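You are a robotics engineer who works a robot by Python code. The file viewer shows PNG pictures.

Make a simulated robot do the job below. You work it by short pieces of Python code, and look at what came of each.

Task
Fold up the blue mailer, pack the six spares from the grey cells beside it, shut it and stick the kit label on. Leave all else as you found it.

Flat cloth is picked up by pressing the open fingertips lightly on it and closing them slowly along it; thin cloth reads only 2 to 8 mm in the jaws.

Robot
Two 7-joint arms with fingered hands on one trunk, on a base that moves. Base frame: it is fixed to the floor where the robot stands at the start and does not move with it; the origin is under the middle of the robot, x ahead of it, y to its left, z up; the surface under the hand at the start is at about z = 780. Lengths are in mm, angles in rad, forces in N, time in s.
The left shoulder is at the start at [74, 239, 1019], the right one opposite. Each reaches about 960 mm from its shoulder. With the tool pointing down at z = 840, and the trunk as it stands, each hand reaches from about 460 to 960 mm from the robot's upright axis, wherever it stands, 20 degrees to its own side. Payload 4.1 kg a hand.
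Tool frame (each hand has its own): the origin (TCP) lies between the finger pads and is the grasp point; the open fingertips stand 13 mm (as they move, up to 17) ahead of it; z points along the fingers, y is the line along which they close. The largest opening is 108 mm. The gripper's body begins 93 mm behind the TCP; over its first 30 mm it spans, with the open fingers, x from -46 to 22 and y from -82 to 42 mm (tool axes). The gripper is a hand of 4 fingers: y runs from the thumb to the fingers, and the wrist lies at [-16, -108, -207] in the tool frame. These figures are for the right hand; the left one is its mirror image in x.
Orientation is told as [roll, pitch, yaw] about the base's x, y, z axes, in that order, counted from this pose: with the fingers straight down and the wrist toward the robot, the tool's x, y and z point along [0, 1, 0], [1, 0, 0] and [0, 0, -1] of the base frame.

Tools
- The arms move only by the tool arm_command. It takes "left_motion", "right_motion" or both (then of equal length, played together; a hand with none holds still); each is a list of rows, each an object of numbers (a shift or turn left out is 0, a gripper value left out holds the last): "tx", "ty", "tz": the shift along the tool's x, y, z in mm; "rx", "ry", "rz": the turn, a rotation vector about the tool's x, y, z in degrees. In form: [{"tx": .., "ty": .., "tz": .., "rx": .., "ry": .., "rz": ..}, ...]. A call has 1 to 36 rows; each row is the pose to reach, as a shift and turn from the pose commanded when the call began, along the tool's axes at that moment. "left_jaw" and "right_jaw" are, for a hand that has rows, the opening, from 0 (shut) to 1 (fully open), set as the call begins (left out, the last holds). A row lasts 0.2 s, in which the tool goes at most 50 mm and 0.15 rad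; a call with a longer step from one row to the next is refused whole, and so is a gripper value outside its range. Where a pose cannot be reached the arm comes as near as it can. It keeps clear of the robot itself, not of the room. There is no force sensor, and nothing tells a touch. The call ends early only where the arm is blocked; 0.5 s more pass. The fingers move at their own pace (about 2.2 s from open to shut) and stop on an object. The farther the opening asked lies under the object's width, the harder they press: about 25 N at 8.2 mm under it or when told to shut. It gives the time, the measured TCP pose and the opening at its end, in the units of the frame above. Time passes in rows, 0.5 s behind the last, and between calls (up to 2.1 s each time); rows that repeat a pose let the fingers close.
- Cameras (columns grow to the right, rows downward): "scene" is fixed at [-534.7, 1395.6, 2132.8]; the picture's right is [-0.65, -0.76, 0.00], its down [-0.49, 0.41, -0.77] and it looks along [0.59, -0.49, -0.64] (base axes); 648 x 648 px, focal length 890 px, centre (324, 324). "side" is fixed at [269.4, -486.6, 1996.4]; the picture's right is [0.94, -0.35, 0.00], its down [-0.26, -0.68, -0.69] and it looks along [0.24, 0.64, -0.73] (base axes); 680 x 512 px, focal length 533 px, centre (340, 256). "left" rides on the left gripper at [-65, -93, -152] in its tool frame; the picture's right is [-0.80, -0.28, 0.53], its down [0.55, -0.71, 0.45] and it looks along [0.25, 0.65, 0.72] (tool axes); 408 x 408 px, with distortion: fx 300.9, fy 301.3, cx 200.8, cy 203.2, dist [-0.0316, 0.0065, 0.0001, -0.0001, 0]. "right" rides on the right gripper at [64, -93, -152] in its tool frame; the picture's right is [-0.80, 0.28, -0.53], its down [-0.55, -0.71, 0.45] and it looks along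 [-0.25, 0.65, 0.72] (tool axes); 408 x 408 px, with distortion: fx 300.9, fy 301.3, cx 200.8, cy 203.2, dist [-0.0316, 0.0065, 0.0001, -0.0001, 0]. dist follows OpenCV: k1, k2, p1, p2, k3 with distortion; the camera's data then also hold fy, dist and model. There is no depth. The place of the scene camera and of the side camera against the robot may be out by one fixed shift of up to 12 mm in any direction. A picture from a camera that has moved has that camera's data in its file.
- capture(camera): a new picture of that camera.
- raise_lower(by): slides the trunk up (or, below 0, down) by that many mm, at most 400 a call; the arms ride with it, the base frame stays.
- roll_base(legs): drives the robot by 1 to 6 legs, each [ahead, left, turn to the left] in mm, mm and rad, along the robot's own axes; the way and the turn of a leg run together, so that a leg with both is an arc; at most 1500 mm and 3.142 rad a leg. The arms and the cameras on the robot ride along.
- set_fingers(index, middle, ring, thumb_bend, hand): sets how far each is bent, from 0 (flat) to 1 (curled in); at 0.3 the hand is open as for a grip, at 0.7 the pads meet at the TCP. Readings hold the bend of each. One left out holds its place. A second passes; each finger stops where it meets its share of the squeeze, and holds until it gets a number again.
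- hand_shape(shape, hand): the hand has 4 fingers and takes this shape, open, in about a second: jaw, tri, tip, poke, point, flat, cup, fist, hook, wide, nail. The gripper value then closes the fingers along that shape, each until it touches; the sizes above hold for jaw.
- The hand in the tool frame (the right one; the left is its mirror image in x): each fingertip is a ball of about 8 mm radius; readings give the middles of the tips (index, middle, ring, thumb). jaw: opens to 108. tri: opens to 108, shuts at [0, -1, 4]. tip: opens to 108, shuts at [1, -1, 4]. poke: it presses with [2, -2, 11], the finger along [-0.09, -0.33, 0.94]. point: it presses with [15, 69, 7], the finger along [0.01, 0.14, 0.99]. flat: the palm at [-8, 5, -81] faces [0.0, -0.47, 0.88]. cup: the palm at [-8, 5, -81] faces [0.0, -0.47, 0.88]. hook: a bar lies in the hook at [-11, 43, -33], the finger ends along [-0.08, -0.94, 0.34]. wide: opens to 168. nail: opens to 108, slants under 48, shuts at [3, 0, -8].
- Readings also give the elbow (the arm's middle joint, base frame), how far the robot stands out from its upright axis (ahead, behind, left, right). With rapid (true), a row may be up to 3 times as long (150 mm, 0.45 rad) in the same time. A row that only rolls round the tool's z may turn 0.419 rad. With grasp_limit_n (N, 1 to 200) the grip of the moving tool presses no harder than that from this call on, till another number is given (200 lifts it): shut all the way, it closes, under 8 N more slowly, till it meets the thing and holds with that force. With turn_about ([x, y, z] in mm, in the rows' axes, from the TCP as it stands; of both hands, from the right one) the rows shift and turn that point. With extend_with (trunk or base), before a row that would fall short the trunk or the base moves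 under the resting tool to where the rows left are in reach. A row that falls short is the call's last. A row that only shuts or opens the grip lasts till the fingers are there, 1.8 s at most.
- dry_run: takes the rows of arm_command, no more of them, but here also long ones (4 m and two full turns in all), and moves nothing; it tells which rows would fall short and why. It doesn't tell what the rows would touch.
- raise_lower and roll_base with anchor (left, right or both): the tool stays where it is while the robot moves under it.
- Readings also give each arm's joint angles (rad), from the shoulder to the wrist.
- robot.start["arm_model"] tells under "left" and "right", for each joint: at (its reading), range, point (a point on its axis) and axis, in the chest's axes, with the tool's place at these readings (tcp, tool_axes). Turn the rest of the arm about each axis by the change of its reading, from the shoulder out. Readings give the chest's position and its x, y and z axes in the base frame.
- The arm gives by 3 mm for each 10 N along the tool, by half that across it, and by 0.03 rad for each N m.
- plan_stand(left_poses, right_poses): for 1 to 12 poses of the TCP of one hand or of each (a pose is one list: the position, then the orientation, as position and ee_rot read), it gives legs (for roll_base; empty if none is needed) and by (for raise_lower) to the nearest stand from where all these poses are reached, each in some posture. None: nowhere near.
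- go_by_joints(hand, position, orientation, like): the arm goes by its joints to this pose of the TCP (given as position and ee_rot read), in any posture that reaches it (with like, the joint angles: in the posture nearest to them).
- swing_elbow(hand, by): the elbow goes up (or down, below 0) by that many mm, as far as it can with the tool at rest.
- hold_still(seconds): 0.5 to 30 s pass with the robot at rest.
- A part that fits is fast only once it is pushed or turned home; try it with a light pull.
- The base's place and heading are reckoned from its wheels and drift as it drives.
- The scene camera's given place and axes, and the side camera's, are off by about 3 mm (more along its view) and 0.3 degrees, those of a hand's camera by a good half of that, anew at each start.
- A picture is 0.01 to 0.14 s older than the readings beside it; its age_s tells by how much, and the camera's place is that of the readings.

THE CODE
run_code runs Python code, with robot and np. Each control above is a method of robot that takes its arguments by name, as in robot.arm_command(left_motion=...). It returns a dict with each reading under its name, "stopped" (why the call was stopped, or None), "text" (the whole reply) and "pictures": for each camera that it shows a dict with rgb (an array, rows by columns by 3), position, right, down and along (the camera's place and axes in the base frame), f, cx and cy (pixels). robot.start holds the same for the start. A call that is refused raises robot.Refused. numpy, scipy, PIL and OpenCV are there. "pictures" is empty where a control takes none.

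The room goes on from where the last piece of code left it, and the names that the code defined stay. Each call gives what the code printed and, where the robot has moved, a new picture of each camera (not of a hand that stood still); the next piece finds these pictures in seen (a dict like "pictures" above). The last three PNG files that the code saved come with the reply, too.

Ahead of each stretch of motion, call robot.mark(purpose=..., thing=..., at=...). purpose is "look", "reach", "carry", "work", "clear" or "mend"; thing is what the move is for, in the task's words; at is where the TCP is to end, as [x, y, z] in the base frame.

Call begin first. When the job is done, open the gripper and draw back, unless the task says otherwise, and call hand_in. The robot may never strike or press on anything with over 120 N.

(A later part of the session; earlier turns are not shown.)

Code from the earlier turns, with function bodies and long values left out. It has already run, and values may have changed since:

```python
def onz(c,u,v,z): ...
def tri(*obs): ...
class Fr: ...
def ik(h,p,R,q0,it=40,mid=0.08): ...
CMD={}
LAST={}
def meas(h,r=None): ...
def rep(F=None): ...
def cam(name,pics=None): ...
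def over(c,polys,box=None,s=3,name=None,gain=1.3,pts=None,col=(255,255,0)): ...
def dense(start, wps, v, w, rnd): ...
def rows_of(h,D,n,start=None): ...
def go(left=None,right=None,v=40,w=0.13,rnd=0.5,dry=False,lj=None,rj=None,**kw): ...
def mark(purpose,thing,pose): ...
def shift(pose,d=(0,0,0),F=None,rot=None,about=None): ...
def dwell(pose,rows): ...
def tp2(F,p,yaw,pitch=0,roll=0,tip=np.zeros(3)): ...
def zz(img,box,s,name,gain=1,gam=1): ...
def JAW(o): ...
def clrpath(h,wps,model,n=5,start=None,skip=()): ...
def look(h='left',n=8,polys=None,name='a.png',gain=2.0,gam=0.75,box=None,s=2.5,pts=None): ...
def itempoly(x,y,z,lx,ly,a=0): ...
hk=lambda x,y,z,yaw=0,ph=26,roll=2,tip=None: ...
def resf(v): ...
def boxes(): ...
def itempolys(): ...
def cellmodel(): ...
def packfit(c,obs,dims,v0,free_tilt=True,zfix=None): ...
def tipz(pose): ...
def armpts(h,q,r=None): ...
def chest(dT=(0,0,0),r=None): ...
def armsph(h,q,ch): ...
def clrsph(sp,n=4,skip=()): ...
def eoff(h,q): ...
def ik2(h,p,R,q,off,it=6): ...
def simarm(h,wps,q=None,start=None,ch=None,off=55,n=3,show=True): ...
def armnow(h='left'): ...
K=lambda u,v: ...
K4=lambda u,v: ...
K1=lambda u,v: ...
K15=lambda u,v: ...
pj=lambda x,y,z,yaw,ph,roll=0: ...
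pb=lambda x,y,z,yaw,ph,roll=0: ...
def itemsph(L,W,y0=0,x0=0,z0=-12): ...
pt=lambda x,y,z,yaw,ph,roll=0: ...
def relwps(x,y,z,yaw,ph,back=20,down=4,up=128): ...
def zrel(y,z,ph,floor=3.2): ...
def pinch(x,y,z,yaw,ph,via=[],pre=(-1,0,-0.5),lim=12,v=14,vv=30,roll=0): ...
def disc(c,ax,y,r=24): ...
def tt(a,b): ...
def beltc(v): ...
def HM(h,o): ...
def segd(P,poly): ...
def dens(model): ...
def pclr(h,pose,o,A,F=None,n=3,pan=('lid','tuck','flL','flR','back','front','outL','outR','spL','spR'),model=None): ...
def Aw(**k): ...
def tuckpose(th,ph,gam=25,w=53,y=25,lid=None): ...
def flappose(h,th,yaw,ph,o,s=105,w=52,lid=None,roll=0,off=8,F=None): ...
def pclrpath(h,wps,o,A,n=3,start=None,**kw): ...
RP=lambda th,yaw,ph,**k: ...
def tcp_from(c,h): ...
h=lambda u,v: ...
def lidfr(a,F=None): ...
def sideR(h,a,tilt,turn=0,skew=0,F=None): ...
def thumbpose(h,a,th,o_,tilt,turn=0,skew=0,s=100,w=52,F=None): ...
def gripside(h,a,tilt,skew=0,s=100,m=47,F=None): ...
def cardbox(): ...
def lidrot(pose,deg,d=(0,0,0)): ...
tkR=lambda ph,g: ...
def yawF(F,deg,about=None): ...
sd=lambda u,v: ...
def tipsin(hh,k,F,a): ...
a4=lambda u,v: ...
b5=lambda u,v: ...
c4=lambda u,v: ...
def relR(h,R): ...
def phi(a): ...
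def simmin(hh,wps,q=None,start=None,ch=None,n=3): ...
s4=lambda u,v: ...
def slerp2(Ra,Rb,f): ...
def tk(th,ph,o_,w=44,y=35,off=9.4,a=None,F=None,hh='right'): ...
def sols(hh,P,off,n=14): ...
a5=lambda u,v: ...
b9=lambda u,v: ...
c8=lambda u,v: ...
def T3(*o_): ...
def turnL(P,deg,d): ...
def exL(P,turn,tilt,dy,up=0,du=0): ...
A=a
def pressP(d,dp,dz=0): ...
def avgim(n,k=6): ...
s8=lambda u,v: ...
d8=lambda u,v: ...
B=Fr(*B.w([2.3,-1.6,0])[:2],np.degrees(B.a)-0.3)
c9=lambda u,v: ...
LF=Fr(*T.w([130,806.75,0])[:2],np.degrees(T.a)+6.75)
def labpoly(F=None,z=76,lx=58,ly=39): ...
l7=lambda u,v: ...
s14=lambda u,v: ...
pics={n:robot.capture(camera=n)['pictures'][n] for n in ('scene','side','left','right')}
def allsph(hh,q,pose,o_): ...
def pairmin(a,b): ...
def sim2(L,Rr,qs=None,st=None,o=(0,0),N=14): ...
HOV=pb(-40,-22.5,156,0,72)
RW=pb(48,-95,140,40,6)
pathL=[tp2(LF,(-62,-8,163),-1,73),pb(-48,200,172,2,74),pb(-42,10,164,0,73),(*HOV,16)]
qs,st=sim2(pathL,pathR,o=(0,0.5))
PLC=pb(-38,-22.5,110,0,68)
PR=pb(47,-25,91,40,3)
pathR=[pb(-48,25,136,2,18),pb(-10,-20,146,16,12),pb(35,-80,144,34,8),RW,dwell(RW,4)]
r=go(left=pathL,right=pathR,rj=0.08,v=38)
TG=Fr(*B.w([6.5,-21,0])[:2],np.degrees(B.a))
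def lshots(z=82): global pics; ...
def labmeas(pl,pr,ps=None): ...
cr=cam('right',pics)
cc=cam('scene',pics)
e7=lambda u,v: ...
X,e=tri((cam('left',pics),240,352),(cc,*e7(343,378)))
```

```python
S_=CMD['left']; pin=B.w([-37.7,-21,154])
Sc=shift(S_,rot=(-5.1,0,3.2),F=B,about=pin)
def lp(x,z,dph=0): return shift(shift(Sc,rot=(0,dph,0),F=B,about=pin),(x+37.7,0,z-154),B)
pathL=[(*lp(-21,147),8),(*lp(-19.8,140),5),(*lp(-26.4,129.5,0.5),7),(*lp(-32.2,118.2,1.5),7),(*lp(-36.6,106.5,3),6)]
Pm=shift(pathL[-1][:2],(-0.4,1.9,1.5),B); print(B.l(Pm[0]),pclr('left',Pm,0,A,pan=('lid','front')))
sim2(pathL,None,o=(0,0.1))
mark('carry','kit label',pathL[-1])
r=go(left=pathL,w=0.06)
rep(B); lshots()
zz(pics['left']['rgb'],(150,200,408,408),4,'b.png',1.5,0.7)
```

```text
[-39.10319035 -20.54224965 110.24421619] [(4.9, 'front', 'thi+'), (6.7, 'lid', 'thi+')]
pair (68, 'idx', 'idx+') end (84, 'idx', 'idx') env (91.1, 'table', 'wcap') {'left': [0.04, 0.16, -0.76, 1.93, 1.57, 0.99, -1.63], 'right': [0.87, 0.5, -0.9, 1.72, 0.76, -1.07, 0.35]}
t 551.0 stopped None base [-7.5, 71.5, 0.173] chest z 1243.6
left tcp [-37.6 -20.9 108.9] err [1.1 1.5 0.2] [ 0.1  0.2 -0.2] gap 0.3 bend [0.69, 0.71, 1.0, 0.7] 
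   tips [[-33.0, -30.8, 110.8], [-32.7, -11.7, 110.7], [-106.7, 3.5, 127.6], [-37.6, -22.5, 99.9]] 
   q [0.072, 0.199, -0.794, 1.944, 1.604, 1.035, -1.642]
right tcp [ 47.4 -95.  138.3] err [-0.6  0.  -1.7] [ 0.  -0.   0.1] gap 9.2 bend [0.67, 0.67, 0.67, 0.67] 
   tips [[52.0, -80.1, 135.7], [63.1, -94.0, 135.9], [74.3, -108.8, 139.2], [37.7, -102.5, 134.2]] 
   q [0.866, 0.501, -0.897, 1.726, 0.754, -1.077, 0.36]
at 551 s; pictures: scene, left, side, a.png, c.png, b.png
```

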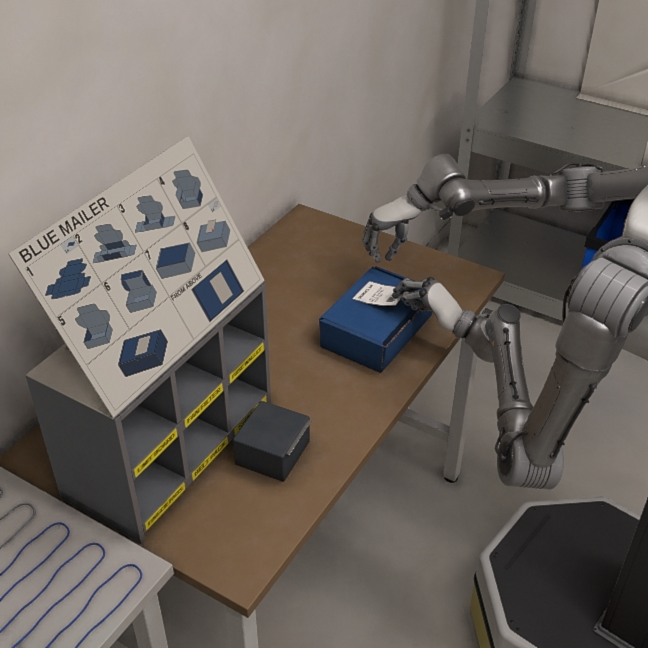

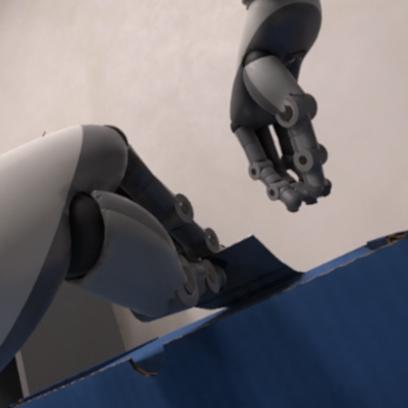

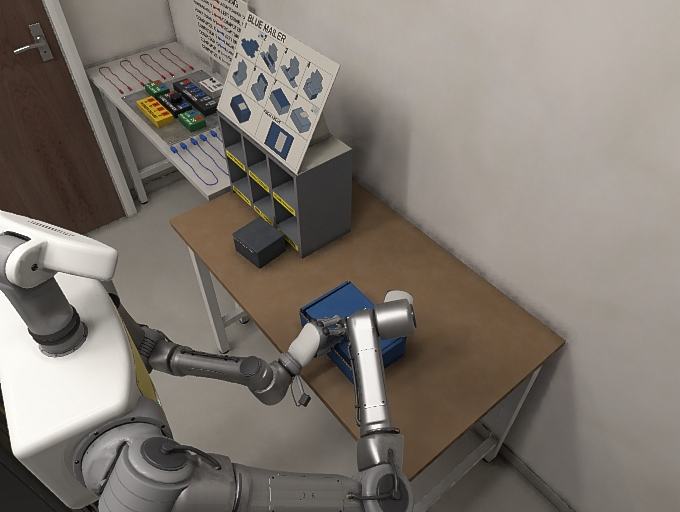

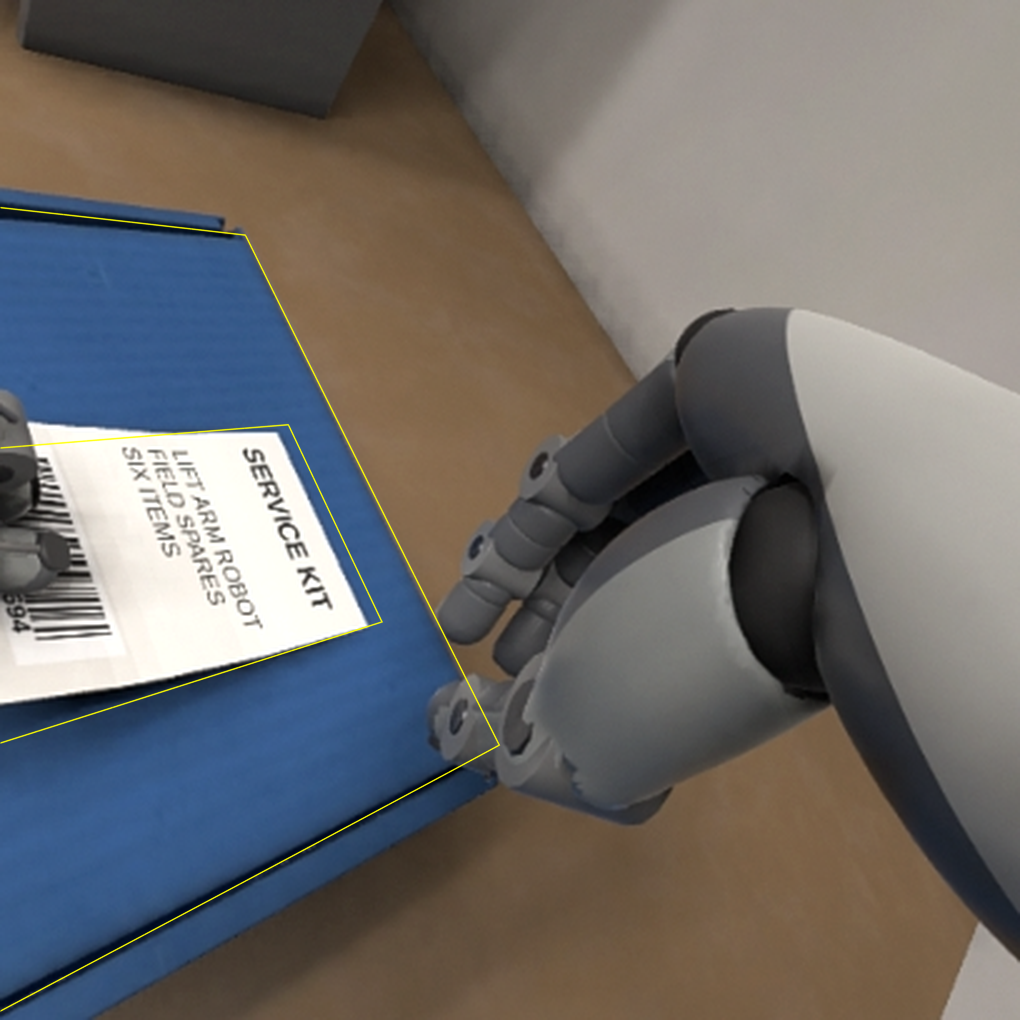

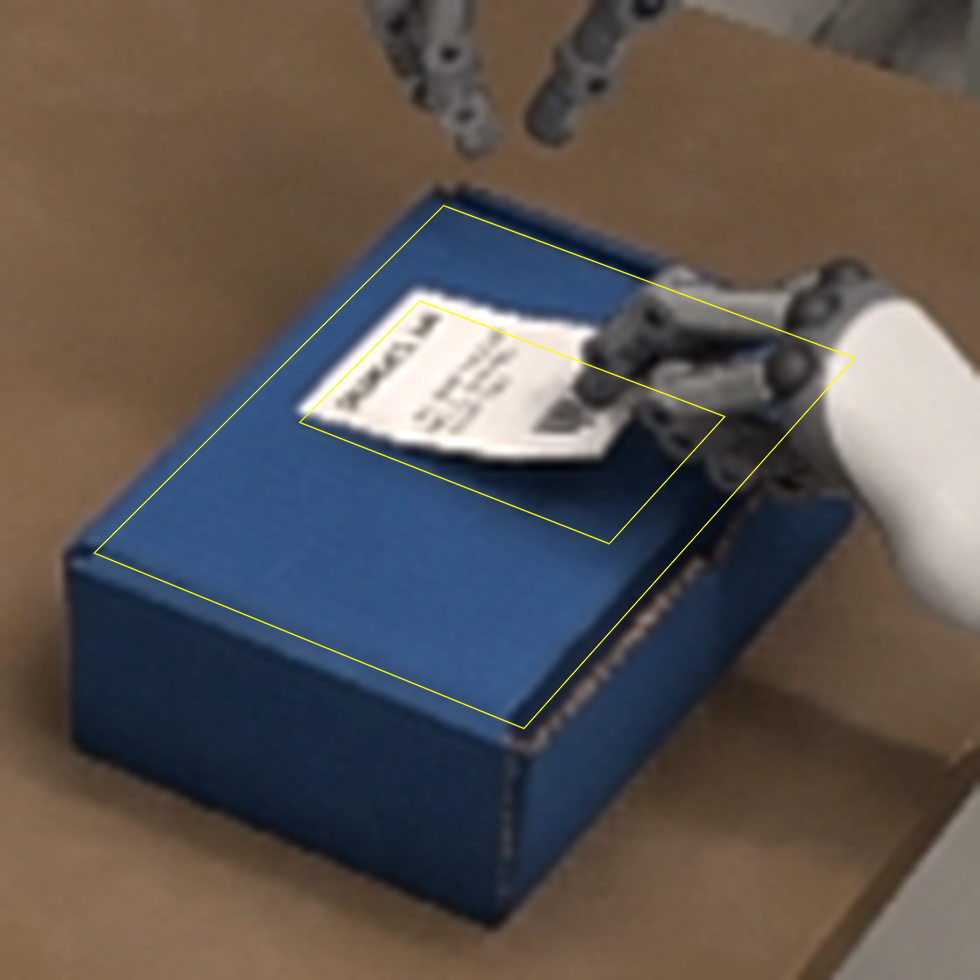

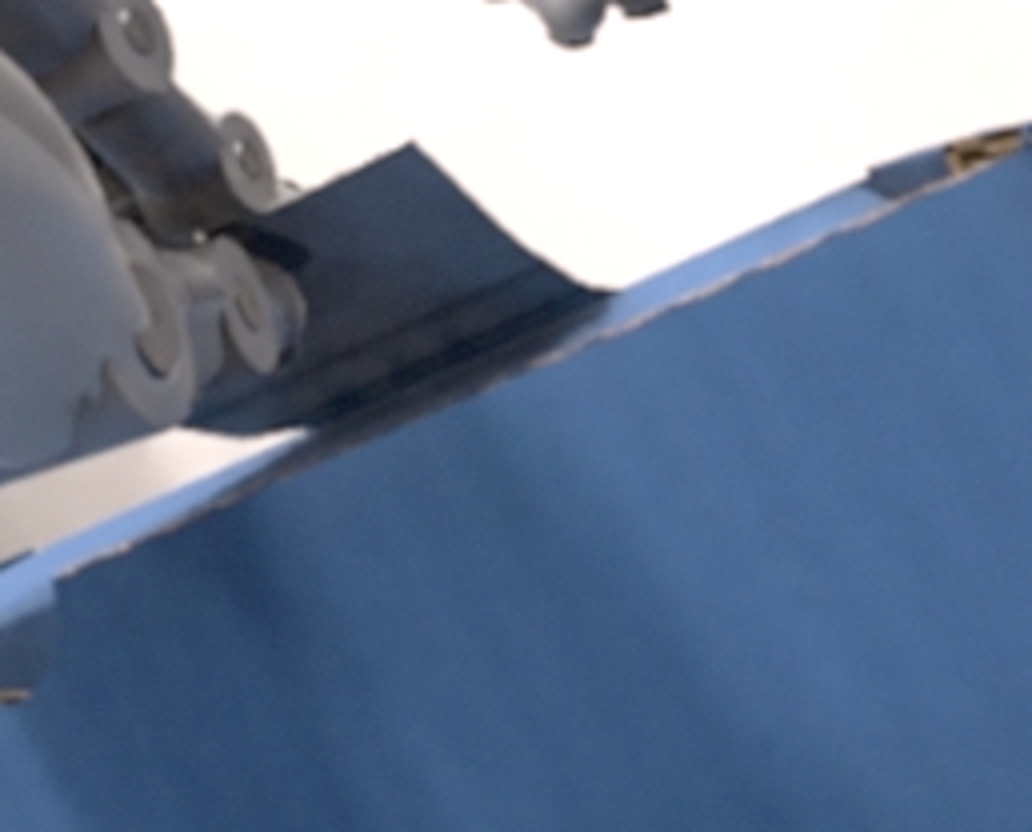

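```python
cr=cam('right',pics)
for uv in ((279,433),(367,627)): print(B.l(onz(cr,*h(*uv),861.5)).round(1))
PR=pb(37,-26,90,40,4)
pathR=[pb(40,-45,122,40,5),(*pb(37,-26,102,40,4),16),(*PR,6)]
sim2(None,pathR,o=(0,0.1))
mark('work','kit label',PR)
r=go(right=pathR,v=26); rep(B); assert not r['stopped']
S_=CMD['left']
pathL=[(*shift(S_,(-0.5,0,2),B),1.2),(*shift(S_,(-24,0,7),B),10),(*shift(S_,(-42,10,16),B),14)]
mark('clear','kit label',pathL[-1])
r=go(left=pathL,lj=0.1); rep(B)
lshots()
zz(pics['left']['rgb'],(150,200,408,408),4,'b.png',1.5,0.7)
```

```text
[60.  15.1 81.5]
[ 58.9 -60.2  81.5]
pair (23, 'idx', 'thm') end (23, 'idx', 'thm') env (91.5, 'table', 'wcap') {'left': [0.08, 0.19, -0.79, 1.93, 1.6, 1.04, -1.63], 'right': [0.86, 0.34, -0.98, 1.59, 0.64, -1.05, 0.42]}
t 553.3 stopped None base [-7.5, 71.5, 0.173] chest z 1244.4
left tcp [-37.4 -20.6 108.7] err [ 1.3  1.9 -0. ] [ 0.1  0.2 -0.3] gap 0.3 bend [0.69, 0.71, 1.0, 0.7] 
   tips [[-32.8, -30.4, 110.6], [-32.6, -10.0, 111.0], [-106.5, 4.0, 127.4], [-37.4, -22.2, 99.7]] 
   q [0.073, 0.199, -0.792, 1.941, 1.604, 1.035, -1.641]
right tcp [ 36.7 -25.2  93.6] err [-0.3  0.8  3.6] [-0.1 -0.  -0. ] gap 9.3 bend [0.67, 0.67, 0.67, 0.67] 
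   tips [[41.2, -10.4, 90.5], [52.3, -24.3, 90.8], [63.5, -39.1, 94.2], [26.9, -32.7, 89.9]] 
   q [0.86, 0.344, -0.977, 1.609, 0.637, -1.068, 0.419]
t 556.8 stopped None base [-7.6, 71.5, 0.173] chest z 1242.6
left tcp [-82.5 -12.8 125.2] err [-1.8 -0.4  0.5] [ 0.1  0.2 -0.3] gap 14.0 bend [0.66, 0.66, 0.95, 0.64] 
   tips [[-74.5, -20.7, 137.3], [-75.3, -1.4, 134.6], [-142.6, 11.4, 136.6], [-85.8, -13.8, 110.4]] 
   q [-0.009, 0.23, -0.841, 2.075, 1.585, 1.056, -1.705]
right tcp [ 36.9 -25.2  93.6] err [-0.1  0.8  3.6] [ 0.  -0.   0.1] gap 9.8 bend [0.67, 0.67, 0.67, 0.67] 
   tips [[41.4, -10.5, 90.5], [52.5, -24.4, 90.8], [63.7, -39.1, 94.1], [27.6, -33.1, 89.6]] 
   q [0.862, 0.342, -0.976, 1.607, 0.639, -1.068, 0.419]
at 557 s; pictures: scene, right, left, side, a.png, c.png, b.png
```

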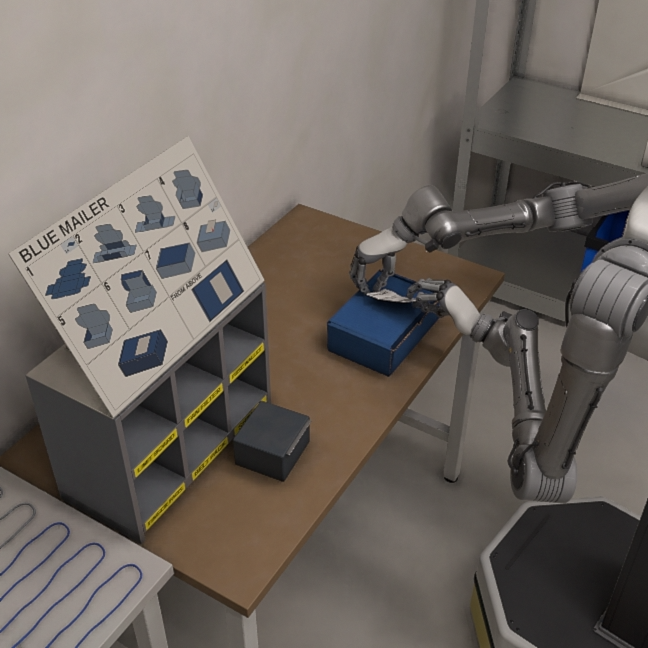

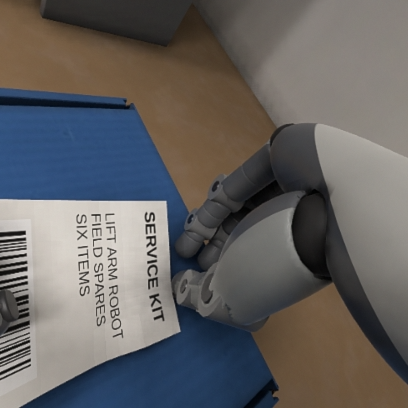

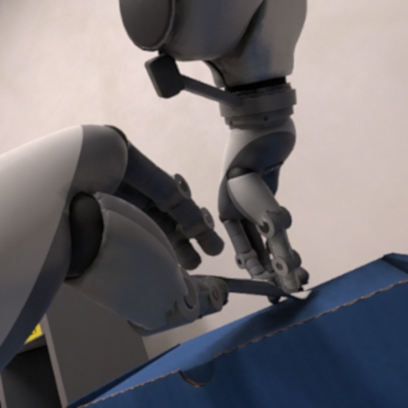

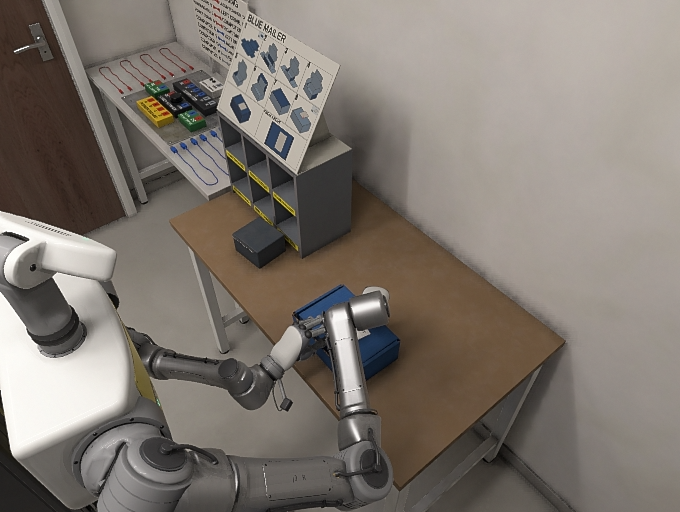

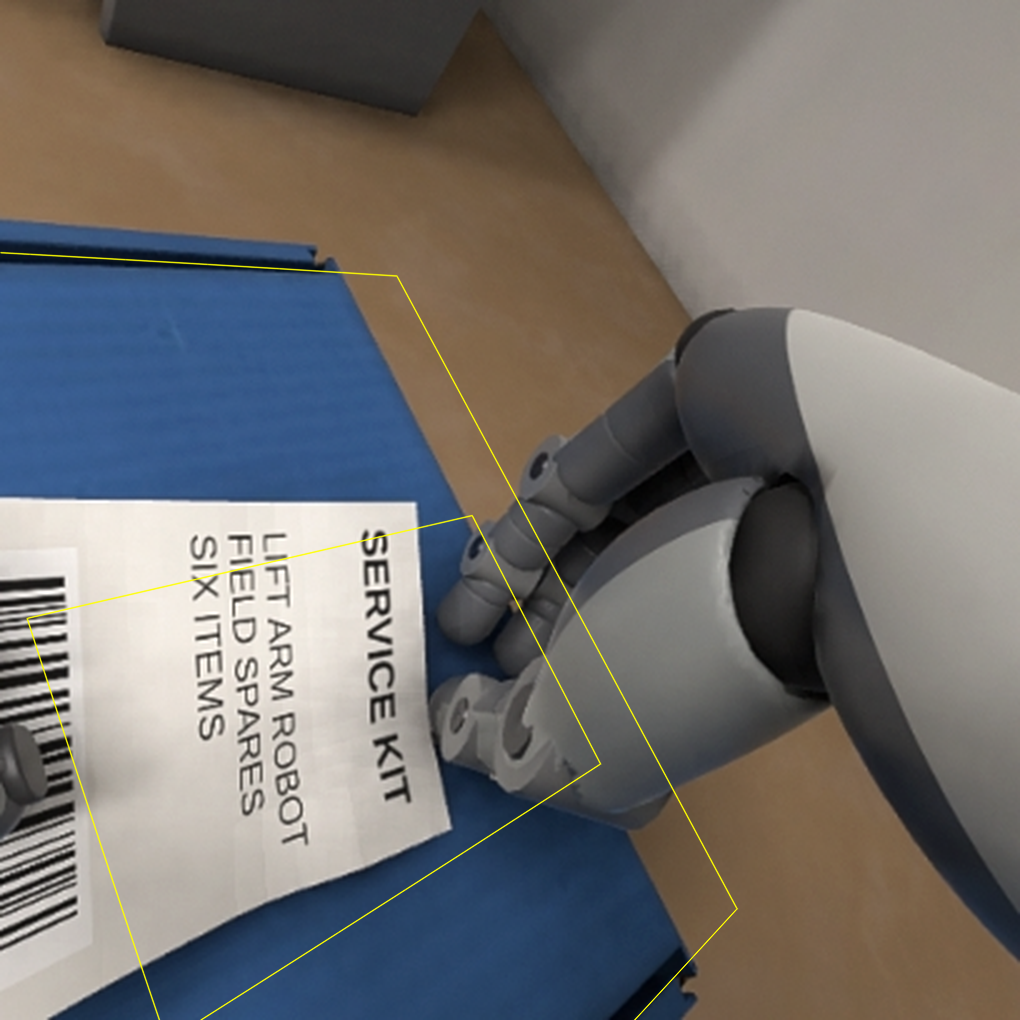

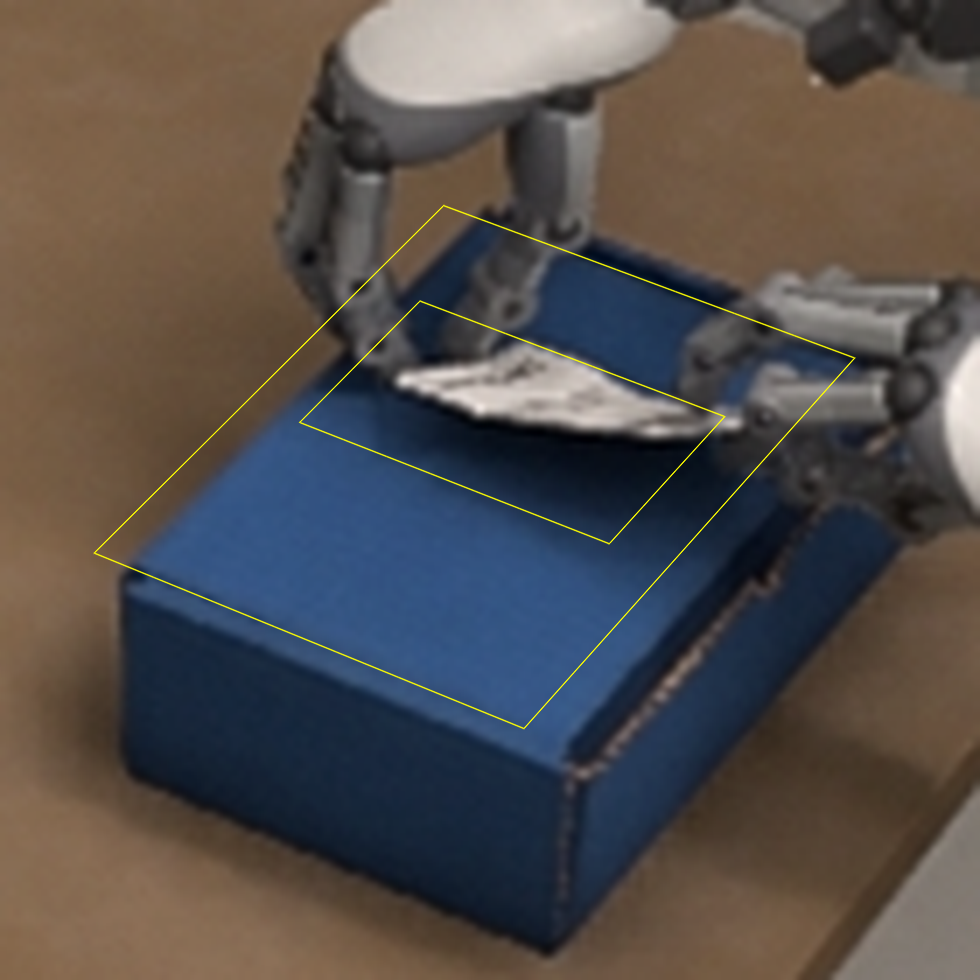

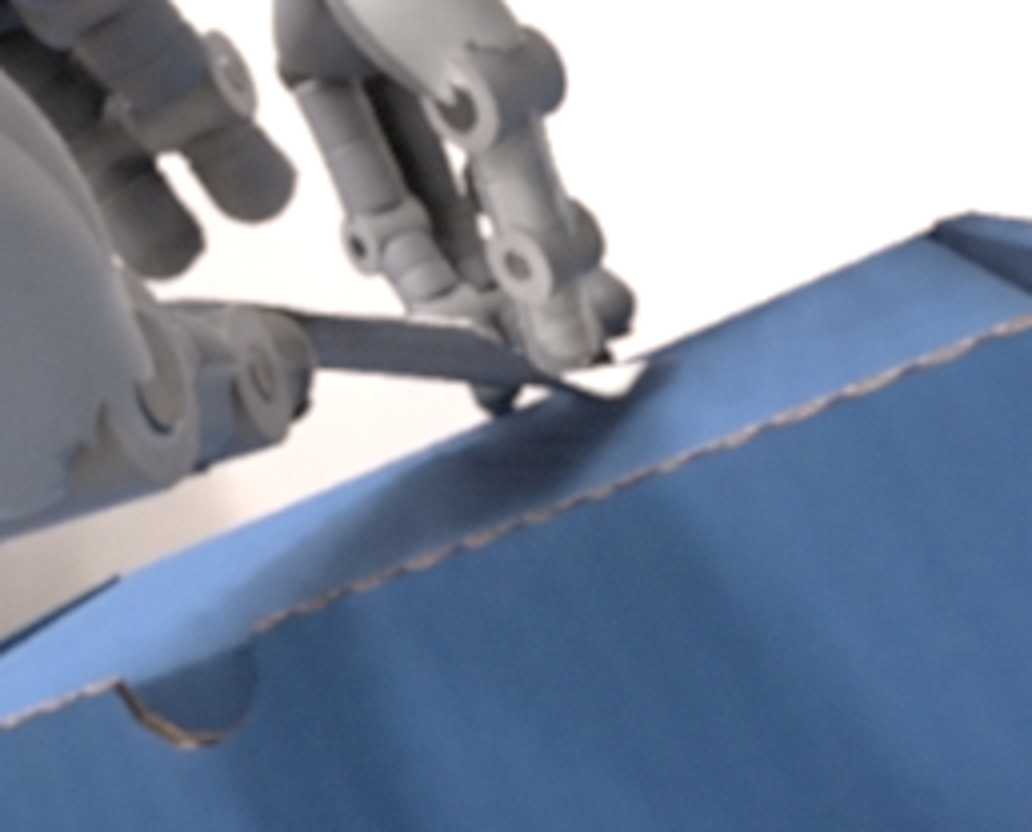

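```python
IL=avgim('left',6); zz(IL,(160,230,330,340),6,'a.png',1.7,0.65)
IC=avgim('scene',10); zz(IC,(350,260,460,330),10,'b.png',1.2,0.75)
IR=avgim('right',4); zz(IR,(0,170,240,408),4,'c.png',1.0,0.9)
print(LAST['r']['left_fingertips'])
```

```text
[[-9.3, 13.3, 2.9], [10.2, 12.4, 3.5], [26.4, -8.6, -59.6], [0.4, -15.0, 2.3]]
at 557 s; pictures: a.png, b.png, c.png
```

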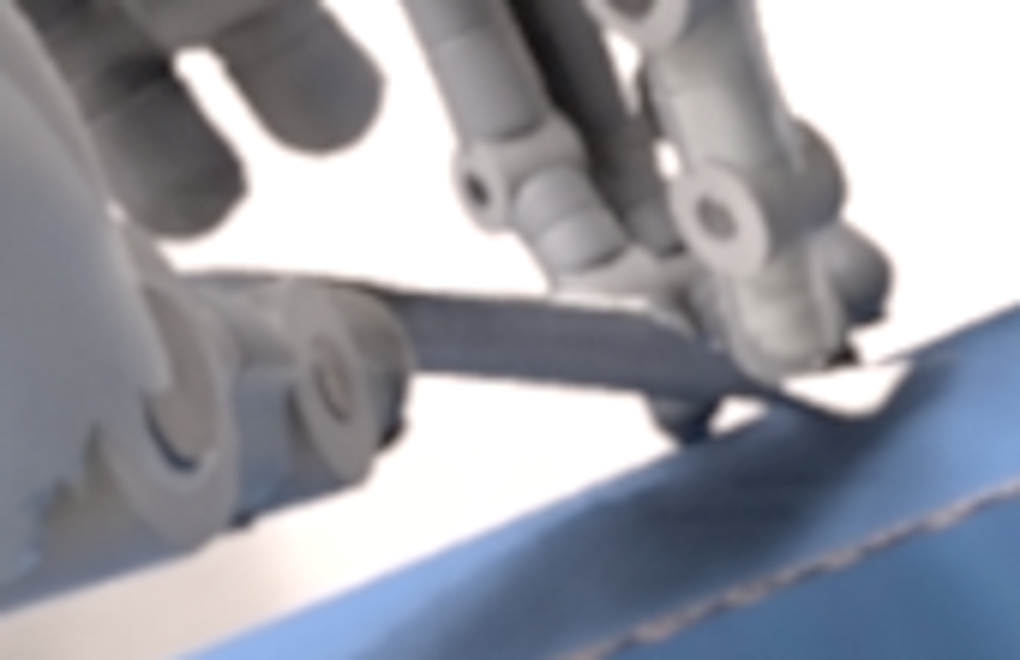

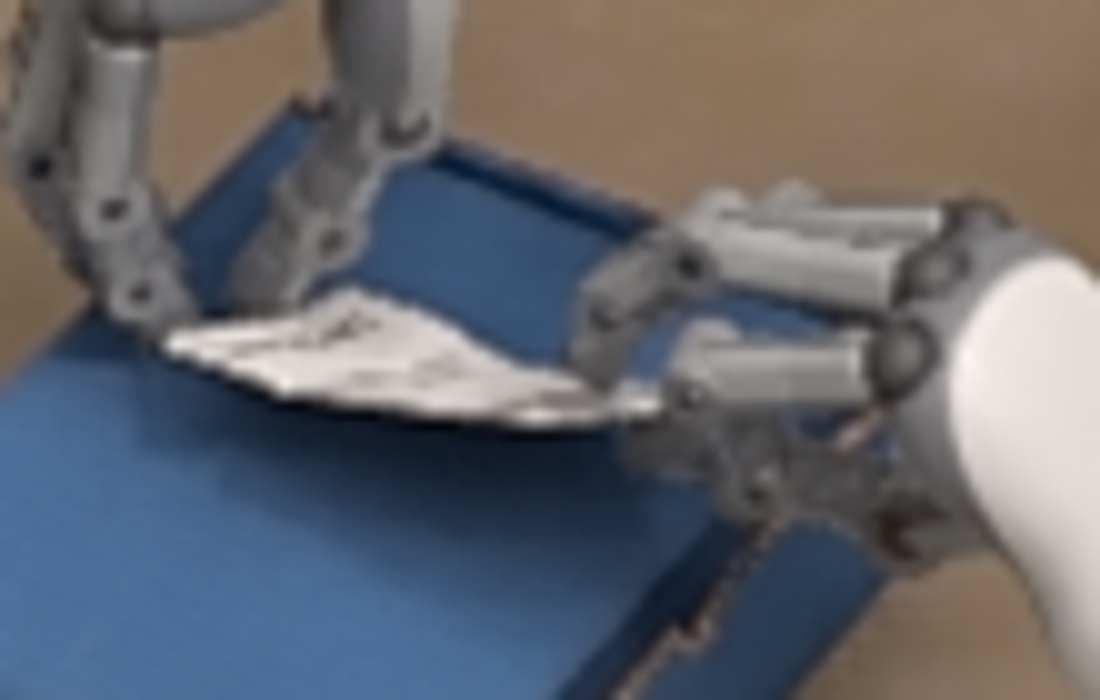

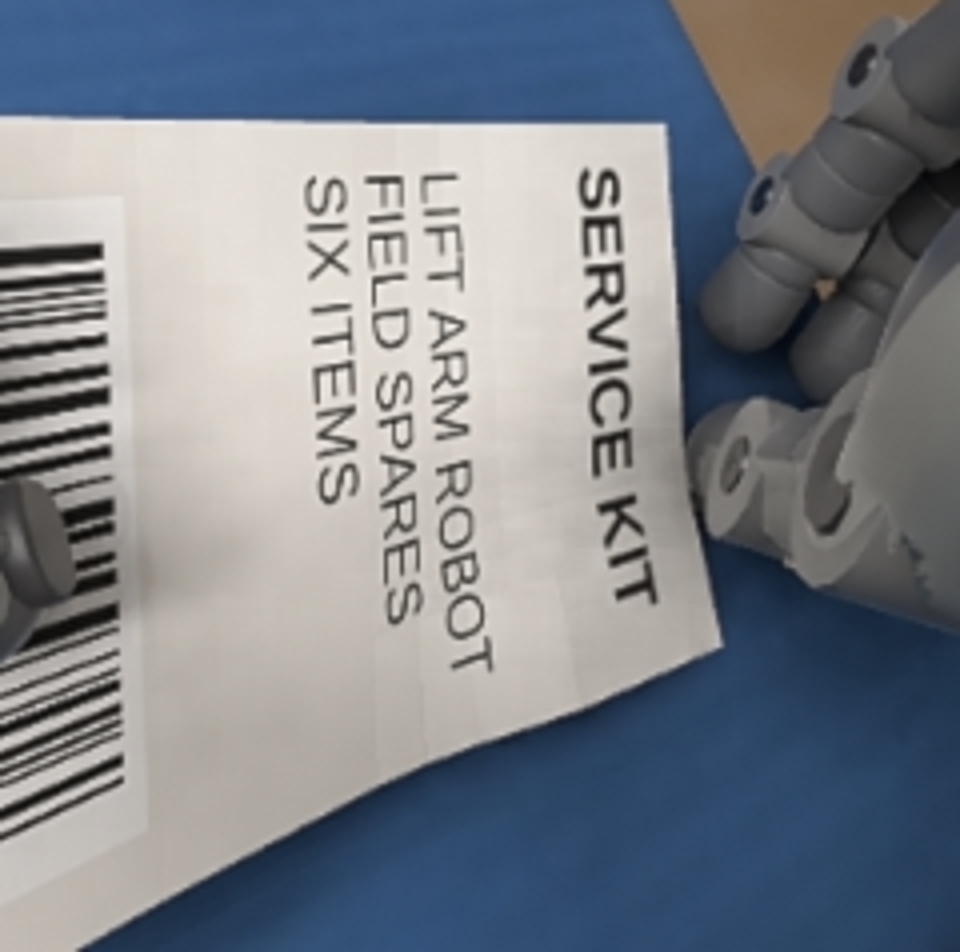

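```python
cl,cr,cs,cc=cam('left',pics),cam('right',pics),cam('side',pics),cam('scene',pics)
r4=lambda u,v:(u/4,170+v/4); l6=lambda u,v:(160+u/6,230+v/6); c10=lambda u,v:(350+u/10,260+v/10)
for nm,o_ in (('farL',[(cr,r4(667,125)),(cc,c10(165,343))]),('farR',[(cr,r4(722,645)),(cl,l6(915,362))]),('farR',[(cr,r4(722,645)),(cc,c10(345,292))]),('kinkR',[(cr,r4(430,762)),(cl,l6(790,398))])):
    X,e=tri(*[(c,*uv) for c,uv in o_]); print(nm,B.l(X).round(1),np.array(e).tolist())
for uv in ((340,270),(683,948)): print('lid back',B.l(onz(cr,*h(*uv),861.5)).round(1))
for nm,uv,z in (('floor FL',e7(552,953),0),('floor BL',e7(127,770),0)): print(nm,B.l(onz(cc,*uv,780+z)).round(1),'before',B.l(onz(cc,*{'floor FL':e7(495,925),'floor BL':e7(75,745)}[nm],780+z)).round(1))
p_,R_=meas('left'); pts=[p_+R_@np.array(v) for v in ((0,-3,3),(0.4,-7,2.3),(0.4,-15,2.3),(-38,-3,-9),(38,-3,-9))]
over(cl,None,(160,220,330,340),6,'a.png',pts=pts,gain=1.7)
IS=avgim('side',6); zz(IS,(285,275,415,395),8,'b.png',1.2,0.8)
```

```text
farL [ 29.   14.1 108.8] [[4.7, -1.7], [0.8, 1.1]]
farR [ 13.8 -51.2  81.4] [[-3.6, -4.6], [3.2, -2.2]]
farR [ 18.8 -54.5  82.4] [[6.3, -3.3], [1.2, 1.2]]
kinkR [-30.8 -44.5  86.2] [[-5.4, -7.2], [5.1, -3.1]]
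lid back [ 62.8 112.4  81.5]
lid back [  61.1 -108.2   81.5]
floor FL [-90.7 116.7   0. ] before [-69.1 115.2   0. ]
floor BL [ 69.1 115.6   0. ] before [ 90.1 114.4   0. ]
at 557 s; pictures: a.png, b.png
```

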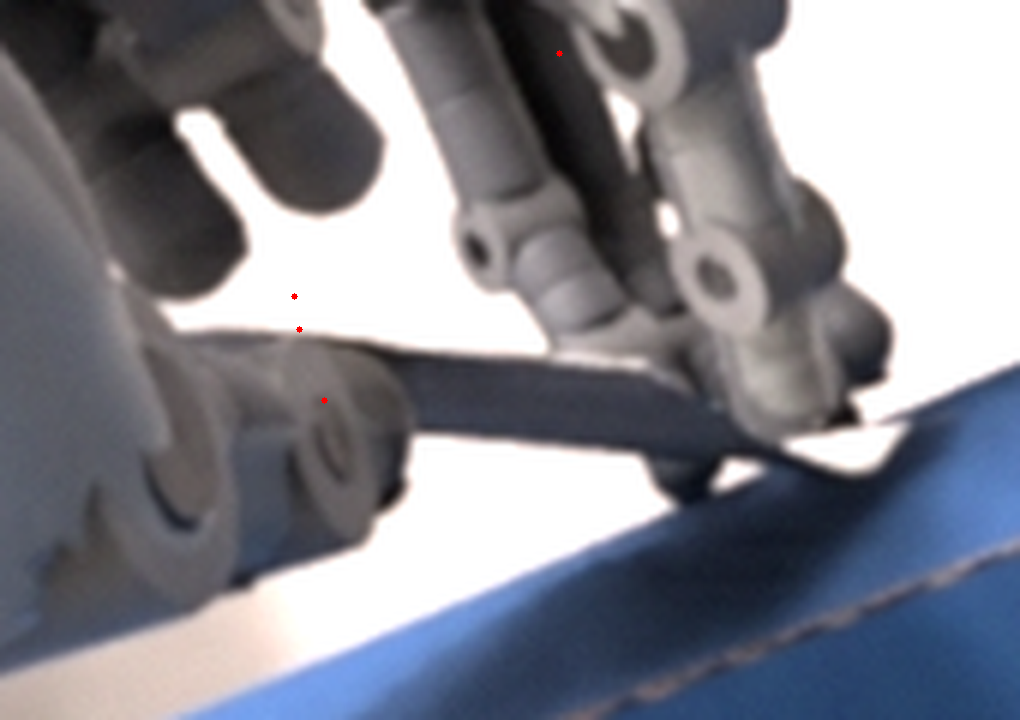

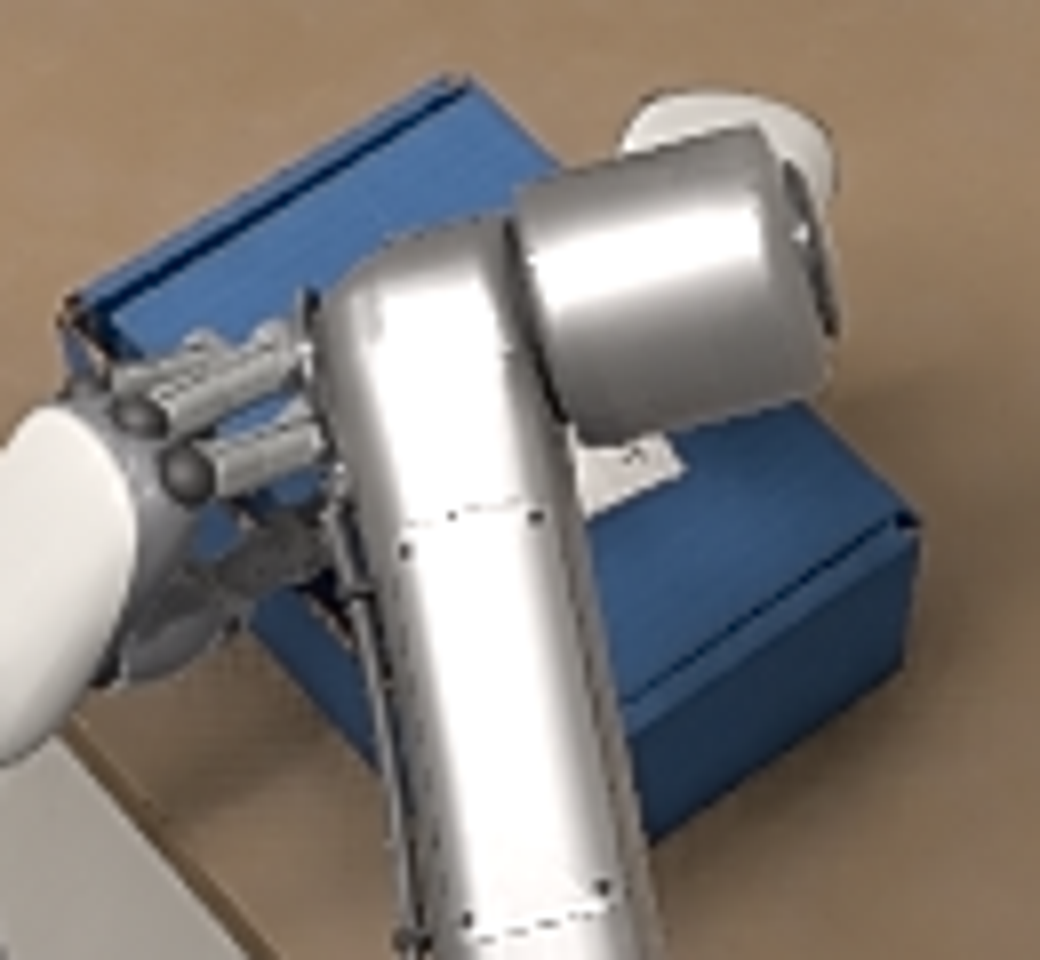

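```python
S_=CMD['left']
pathL=[dwell(S_,2.5),(*shift(S_,(7,0,17),B),6),(*shift(S_,(8,0,35),B),7)]
mark('mend','kit label',pathL[-1])
r=go(left=pathL,lj=0.012,grasp_limit_n=6); rep(B); print(r['left_fingertips'])
Bo=B; B=Fr(*Bo.w([-23,1.5,0])[:2],np.degrees(Bo.a)-0.3); TG=Fr(*B.w([5,-21,0])[:2],np.degrees(B.a))
lshots()
zz(pics['left']['rgb'],(150,200,408,408),4,'b.png',1.5,0.7)
```

```text
t 560.1 stopped None base [-7.5, 71.5, 0.173] chest z 1242.6
left tcp [-71.4 -11.5 160.2] err [1.3 0.9 0.5] [ 0.1  0.2 -0.3] gap 0.1 bend [0.7, 0.71, 1.0, 0.68] 
   tips [[-66.2, -19.5, 161.6], [-67.7, -0.4, 160.6], [-140.1, 13.6, 179.4], [-71.9, -13.6, 150.3]] 
   q [0.016, 0.225, -0.796, 2.154, 1.676, 1.033, -1.819]
right tcp [ 37.4 -25.2  93.1] err [0.4 0.8 3.1] [ 0.  -0.   0.1] gap 9.8 bend [0.67, 0.67, 0.67, 0.67] 
   tips [[41.9, -10.4, 90.0], [53.0, -24.3, 90.3], [64.2, -39.1, 93.6], [28.4, -33.3, 88.9]] 
   q [0.862, 0.342, -0.976, 1.607, 0.637, -1.066, 0.419]
[[-8.3, 2.4, 4.2], [10.8, 2.8, 3.6], [27.2, -4.4, -70.4], [-1.2, -9.6, 3.1]]
at 560 s; pictures: scene, left, side, a.png, c.png, b.png
```

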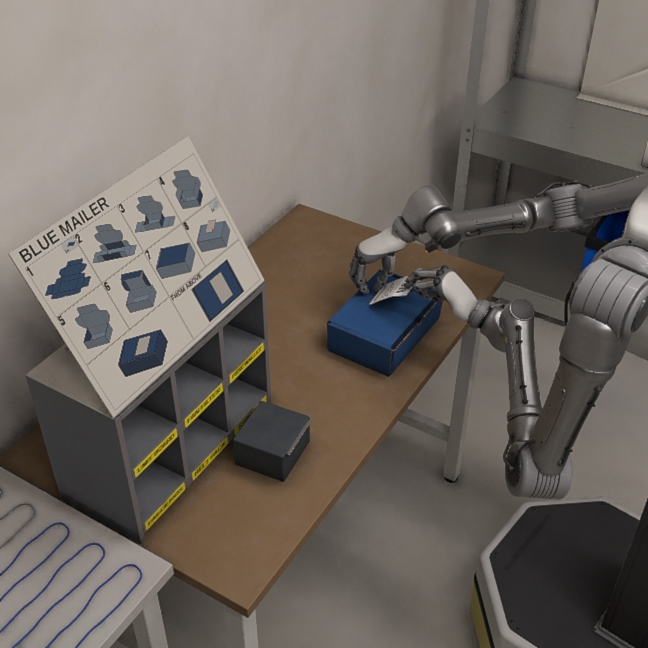

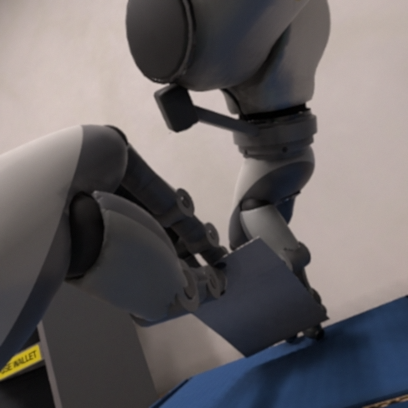

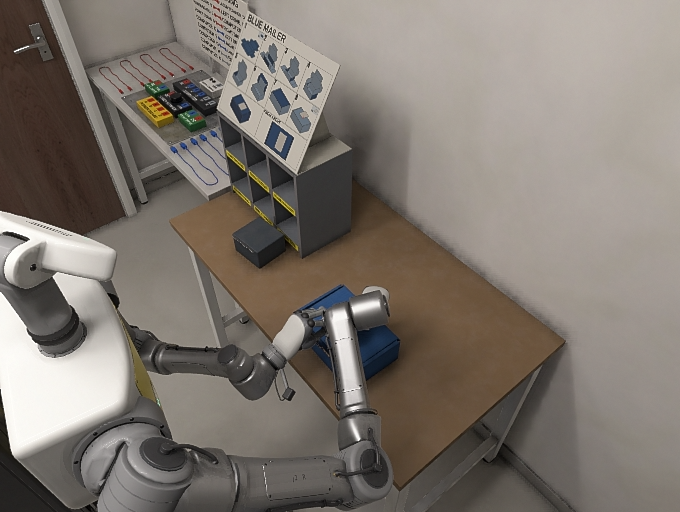

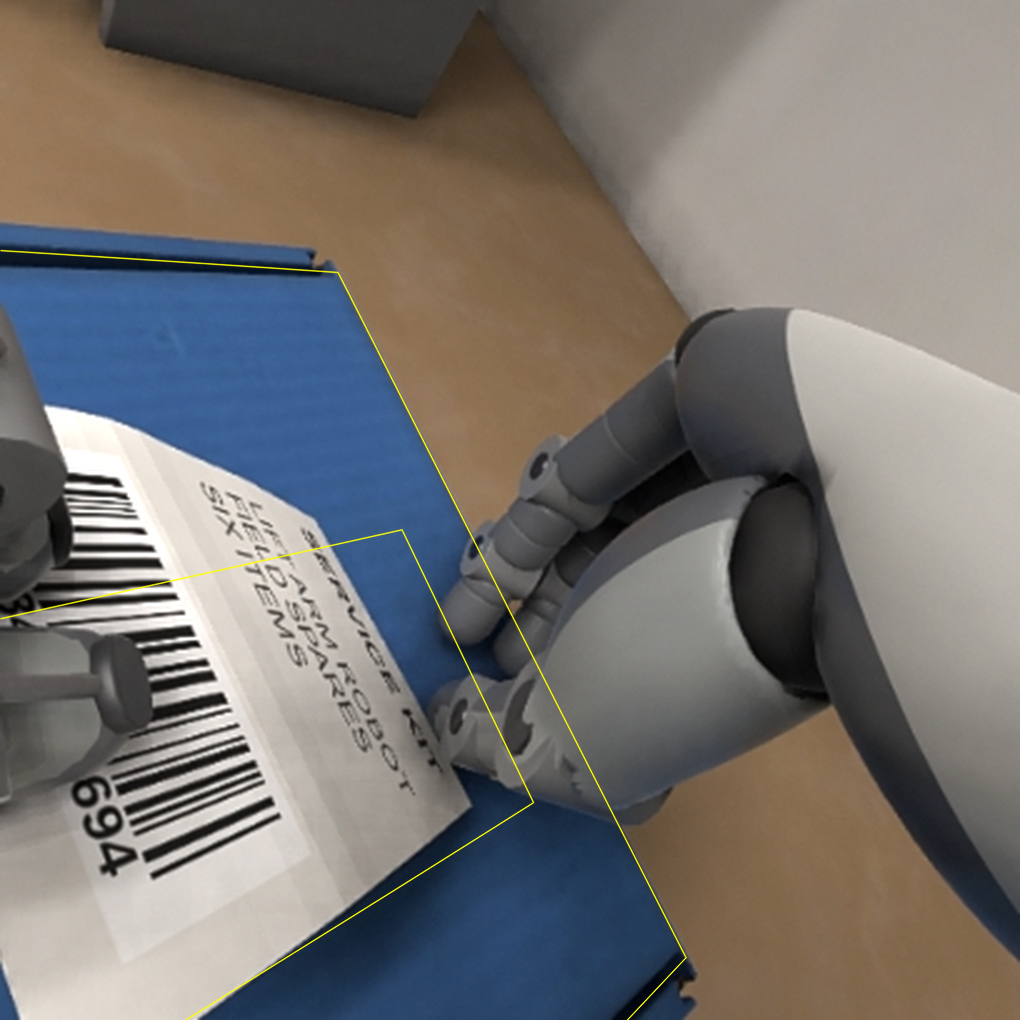

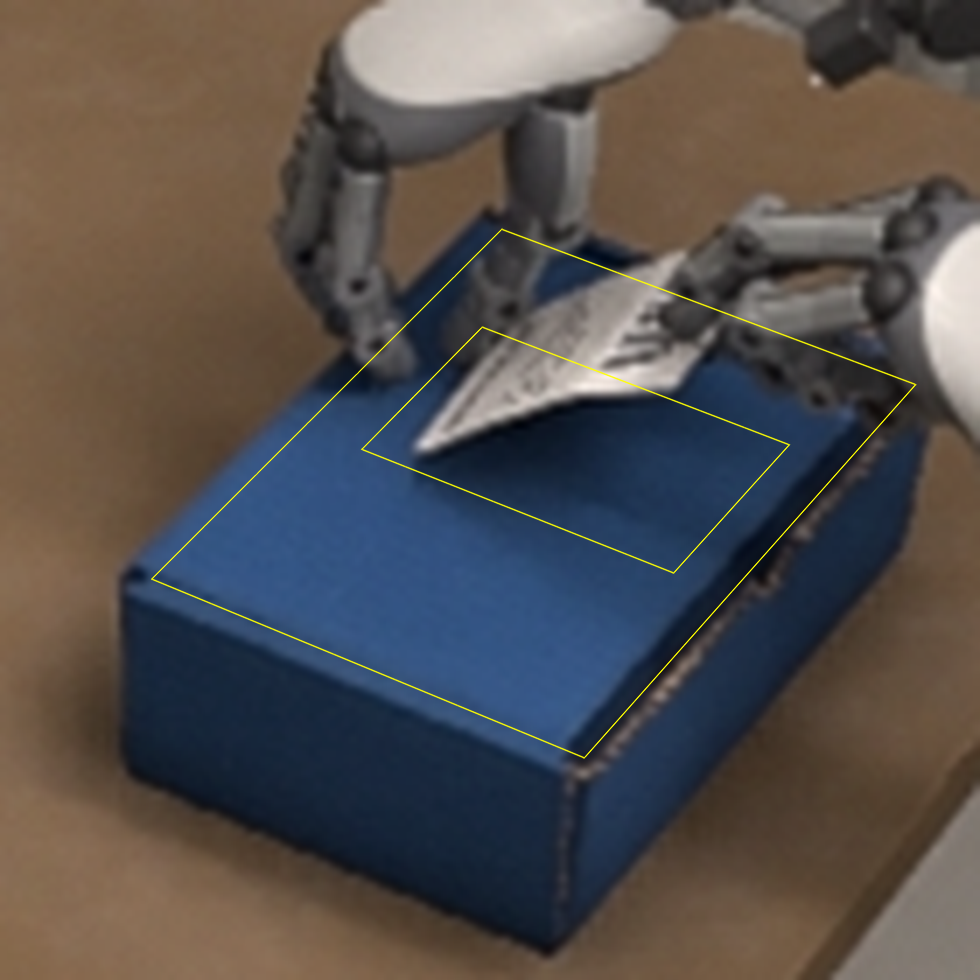

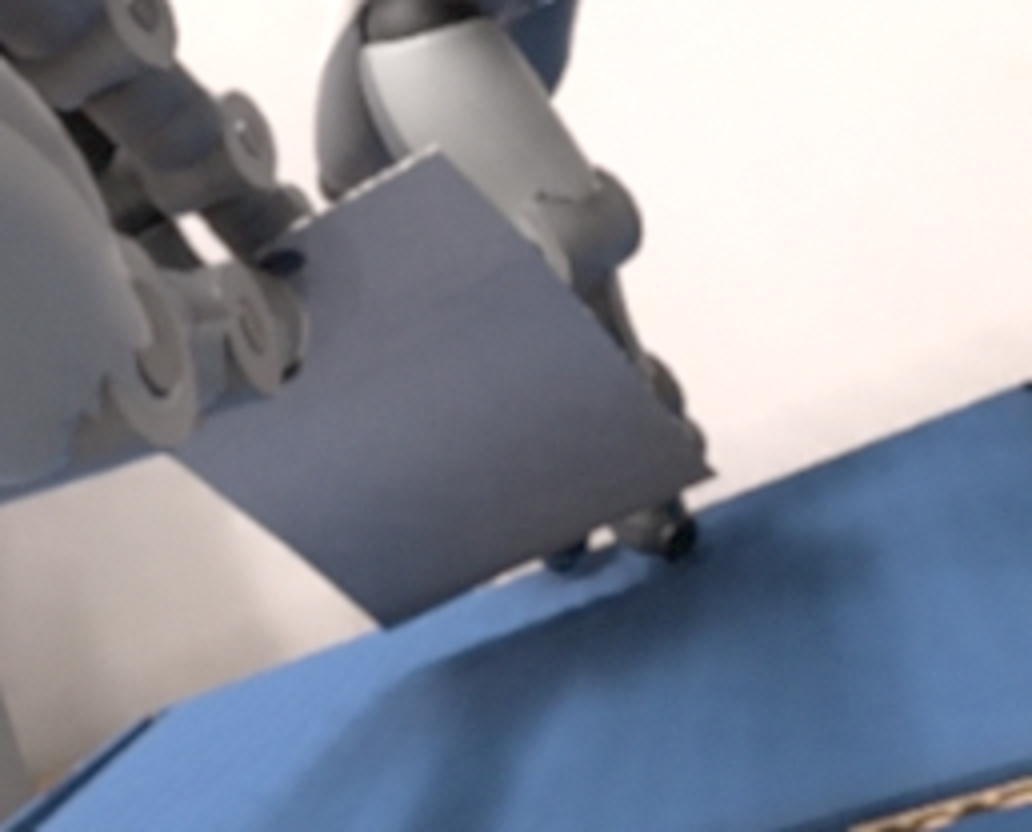

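```python
l4=lambda u,v:(150+u/4,200+v/4)
o_=labmeas([l4(385,630),l4(716,474)],[h(315,520),h(470,803)])
X,e=tri((cam('left',pics),*l4(435,148)),(cam('right',pics),*h(30,1050))); 
print(B.l(meas('left')[0]),B.l(meas('right')[0]))
p_,R_=meas('left'); print(B.l(np.array(LAST['r']['left_fingertips'])@R_.T+p_).round(1))
cc=cam('scene',pics)
for a_,b_ in ((l4(385,630),e7(415,455)),): print(B.l(tri((cam('left',pics),*a_),(cc,*b_))[0]).round(1))
print(B.l(tri((cam('left',pics),*l4(435,148)),(cc,*e7(680,253)))[0]).round(1))
```

```text
[36.3 23.8 86.6] [[0.3, -0.1], [-0.3, -0.4]]
[ 39.7 -51.7  91.4] [[0.3, -0.3], [-0.4, -0.5]]
mid [ 38. -14.  89.] width 75.8 yaw 2.6
[-48.36486097 -13.28371276 160.2       ] [ 60.52823836 -26.3643442   93.1       ]
[[ -43.1  -21.2  161.6]
 [ -44.7   -2.2  160.6]
 [-117.1   11.5  179.4]
 [ -48.9  -15.4  150.3]]
[39.6 23.4 88.9]
[-18.1 -42.3 160.5]
at 560 s; pictures: none, as the robot has not moved
```

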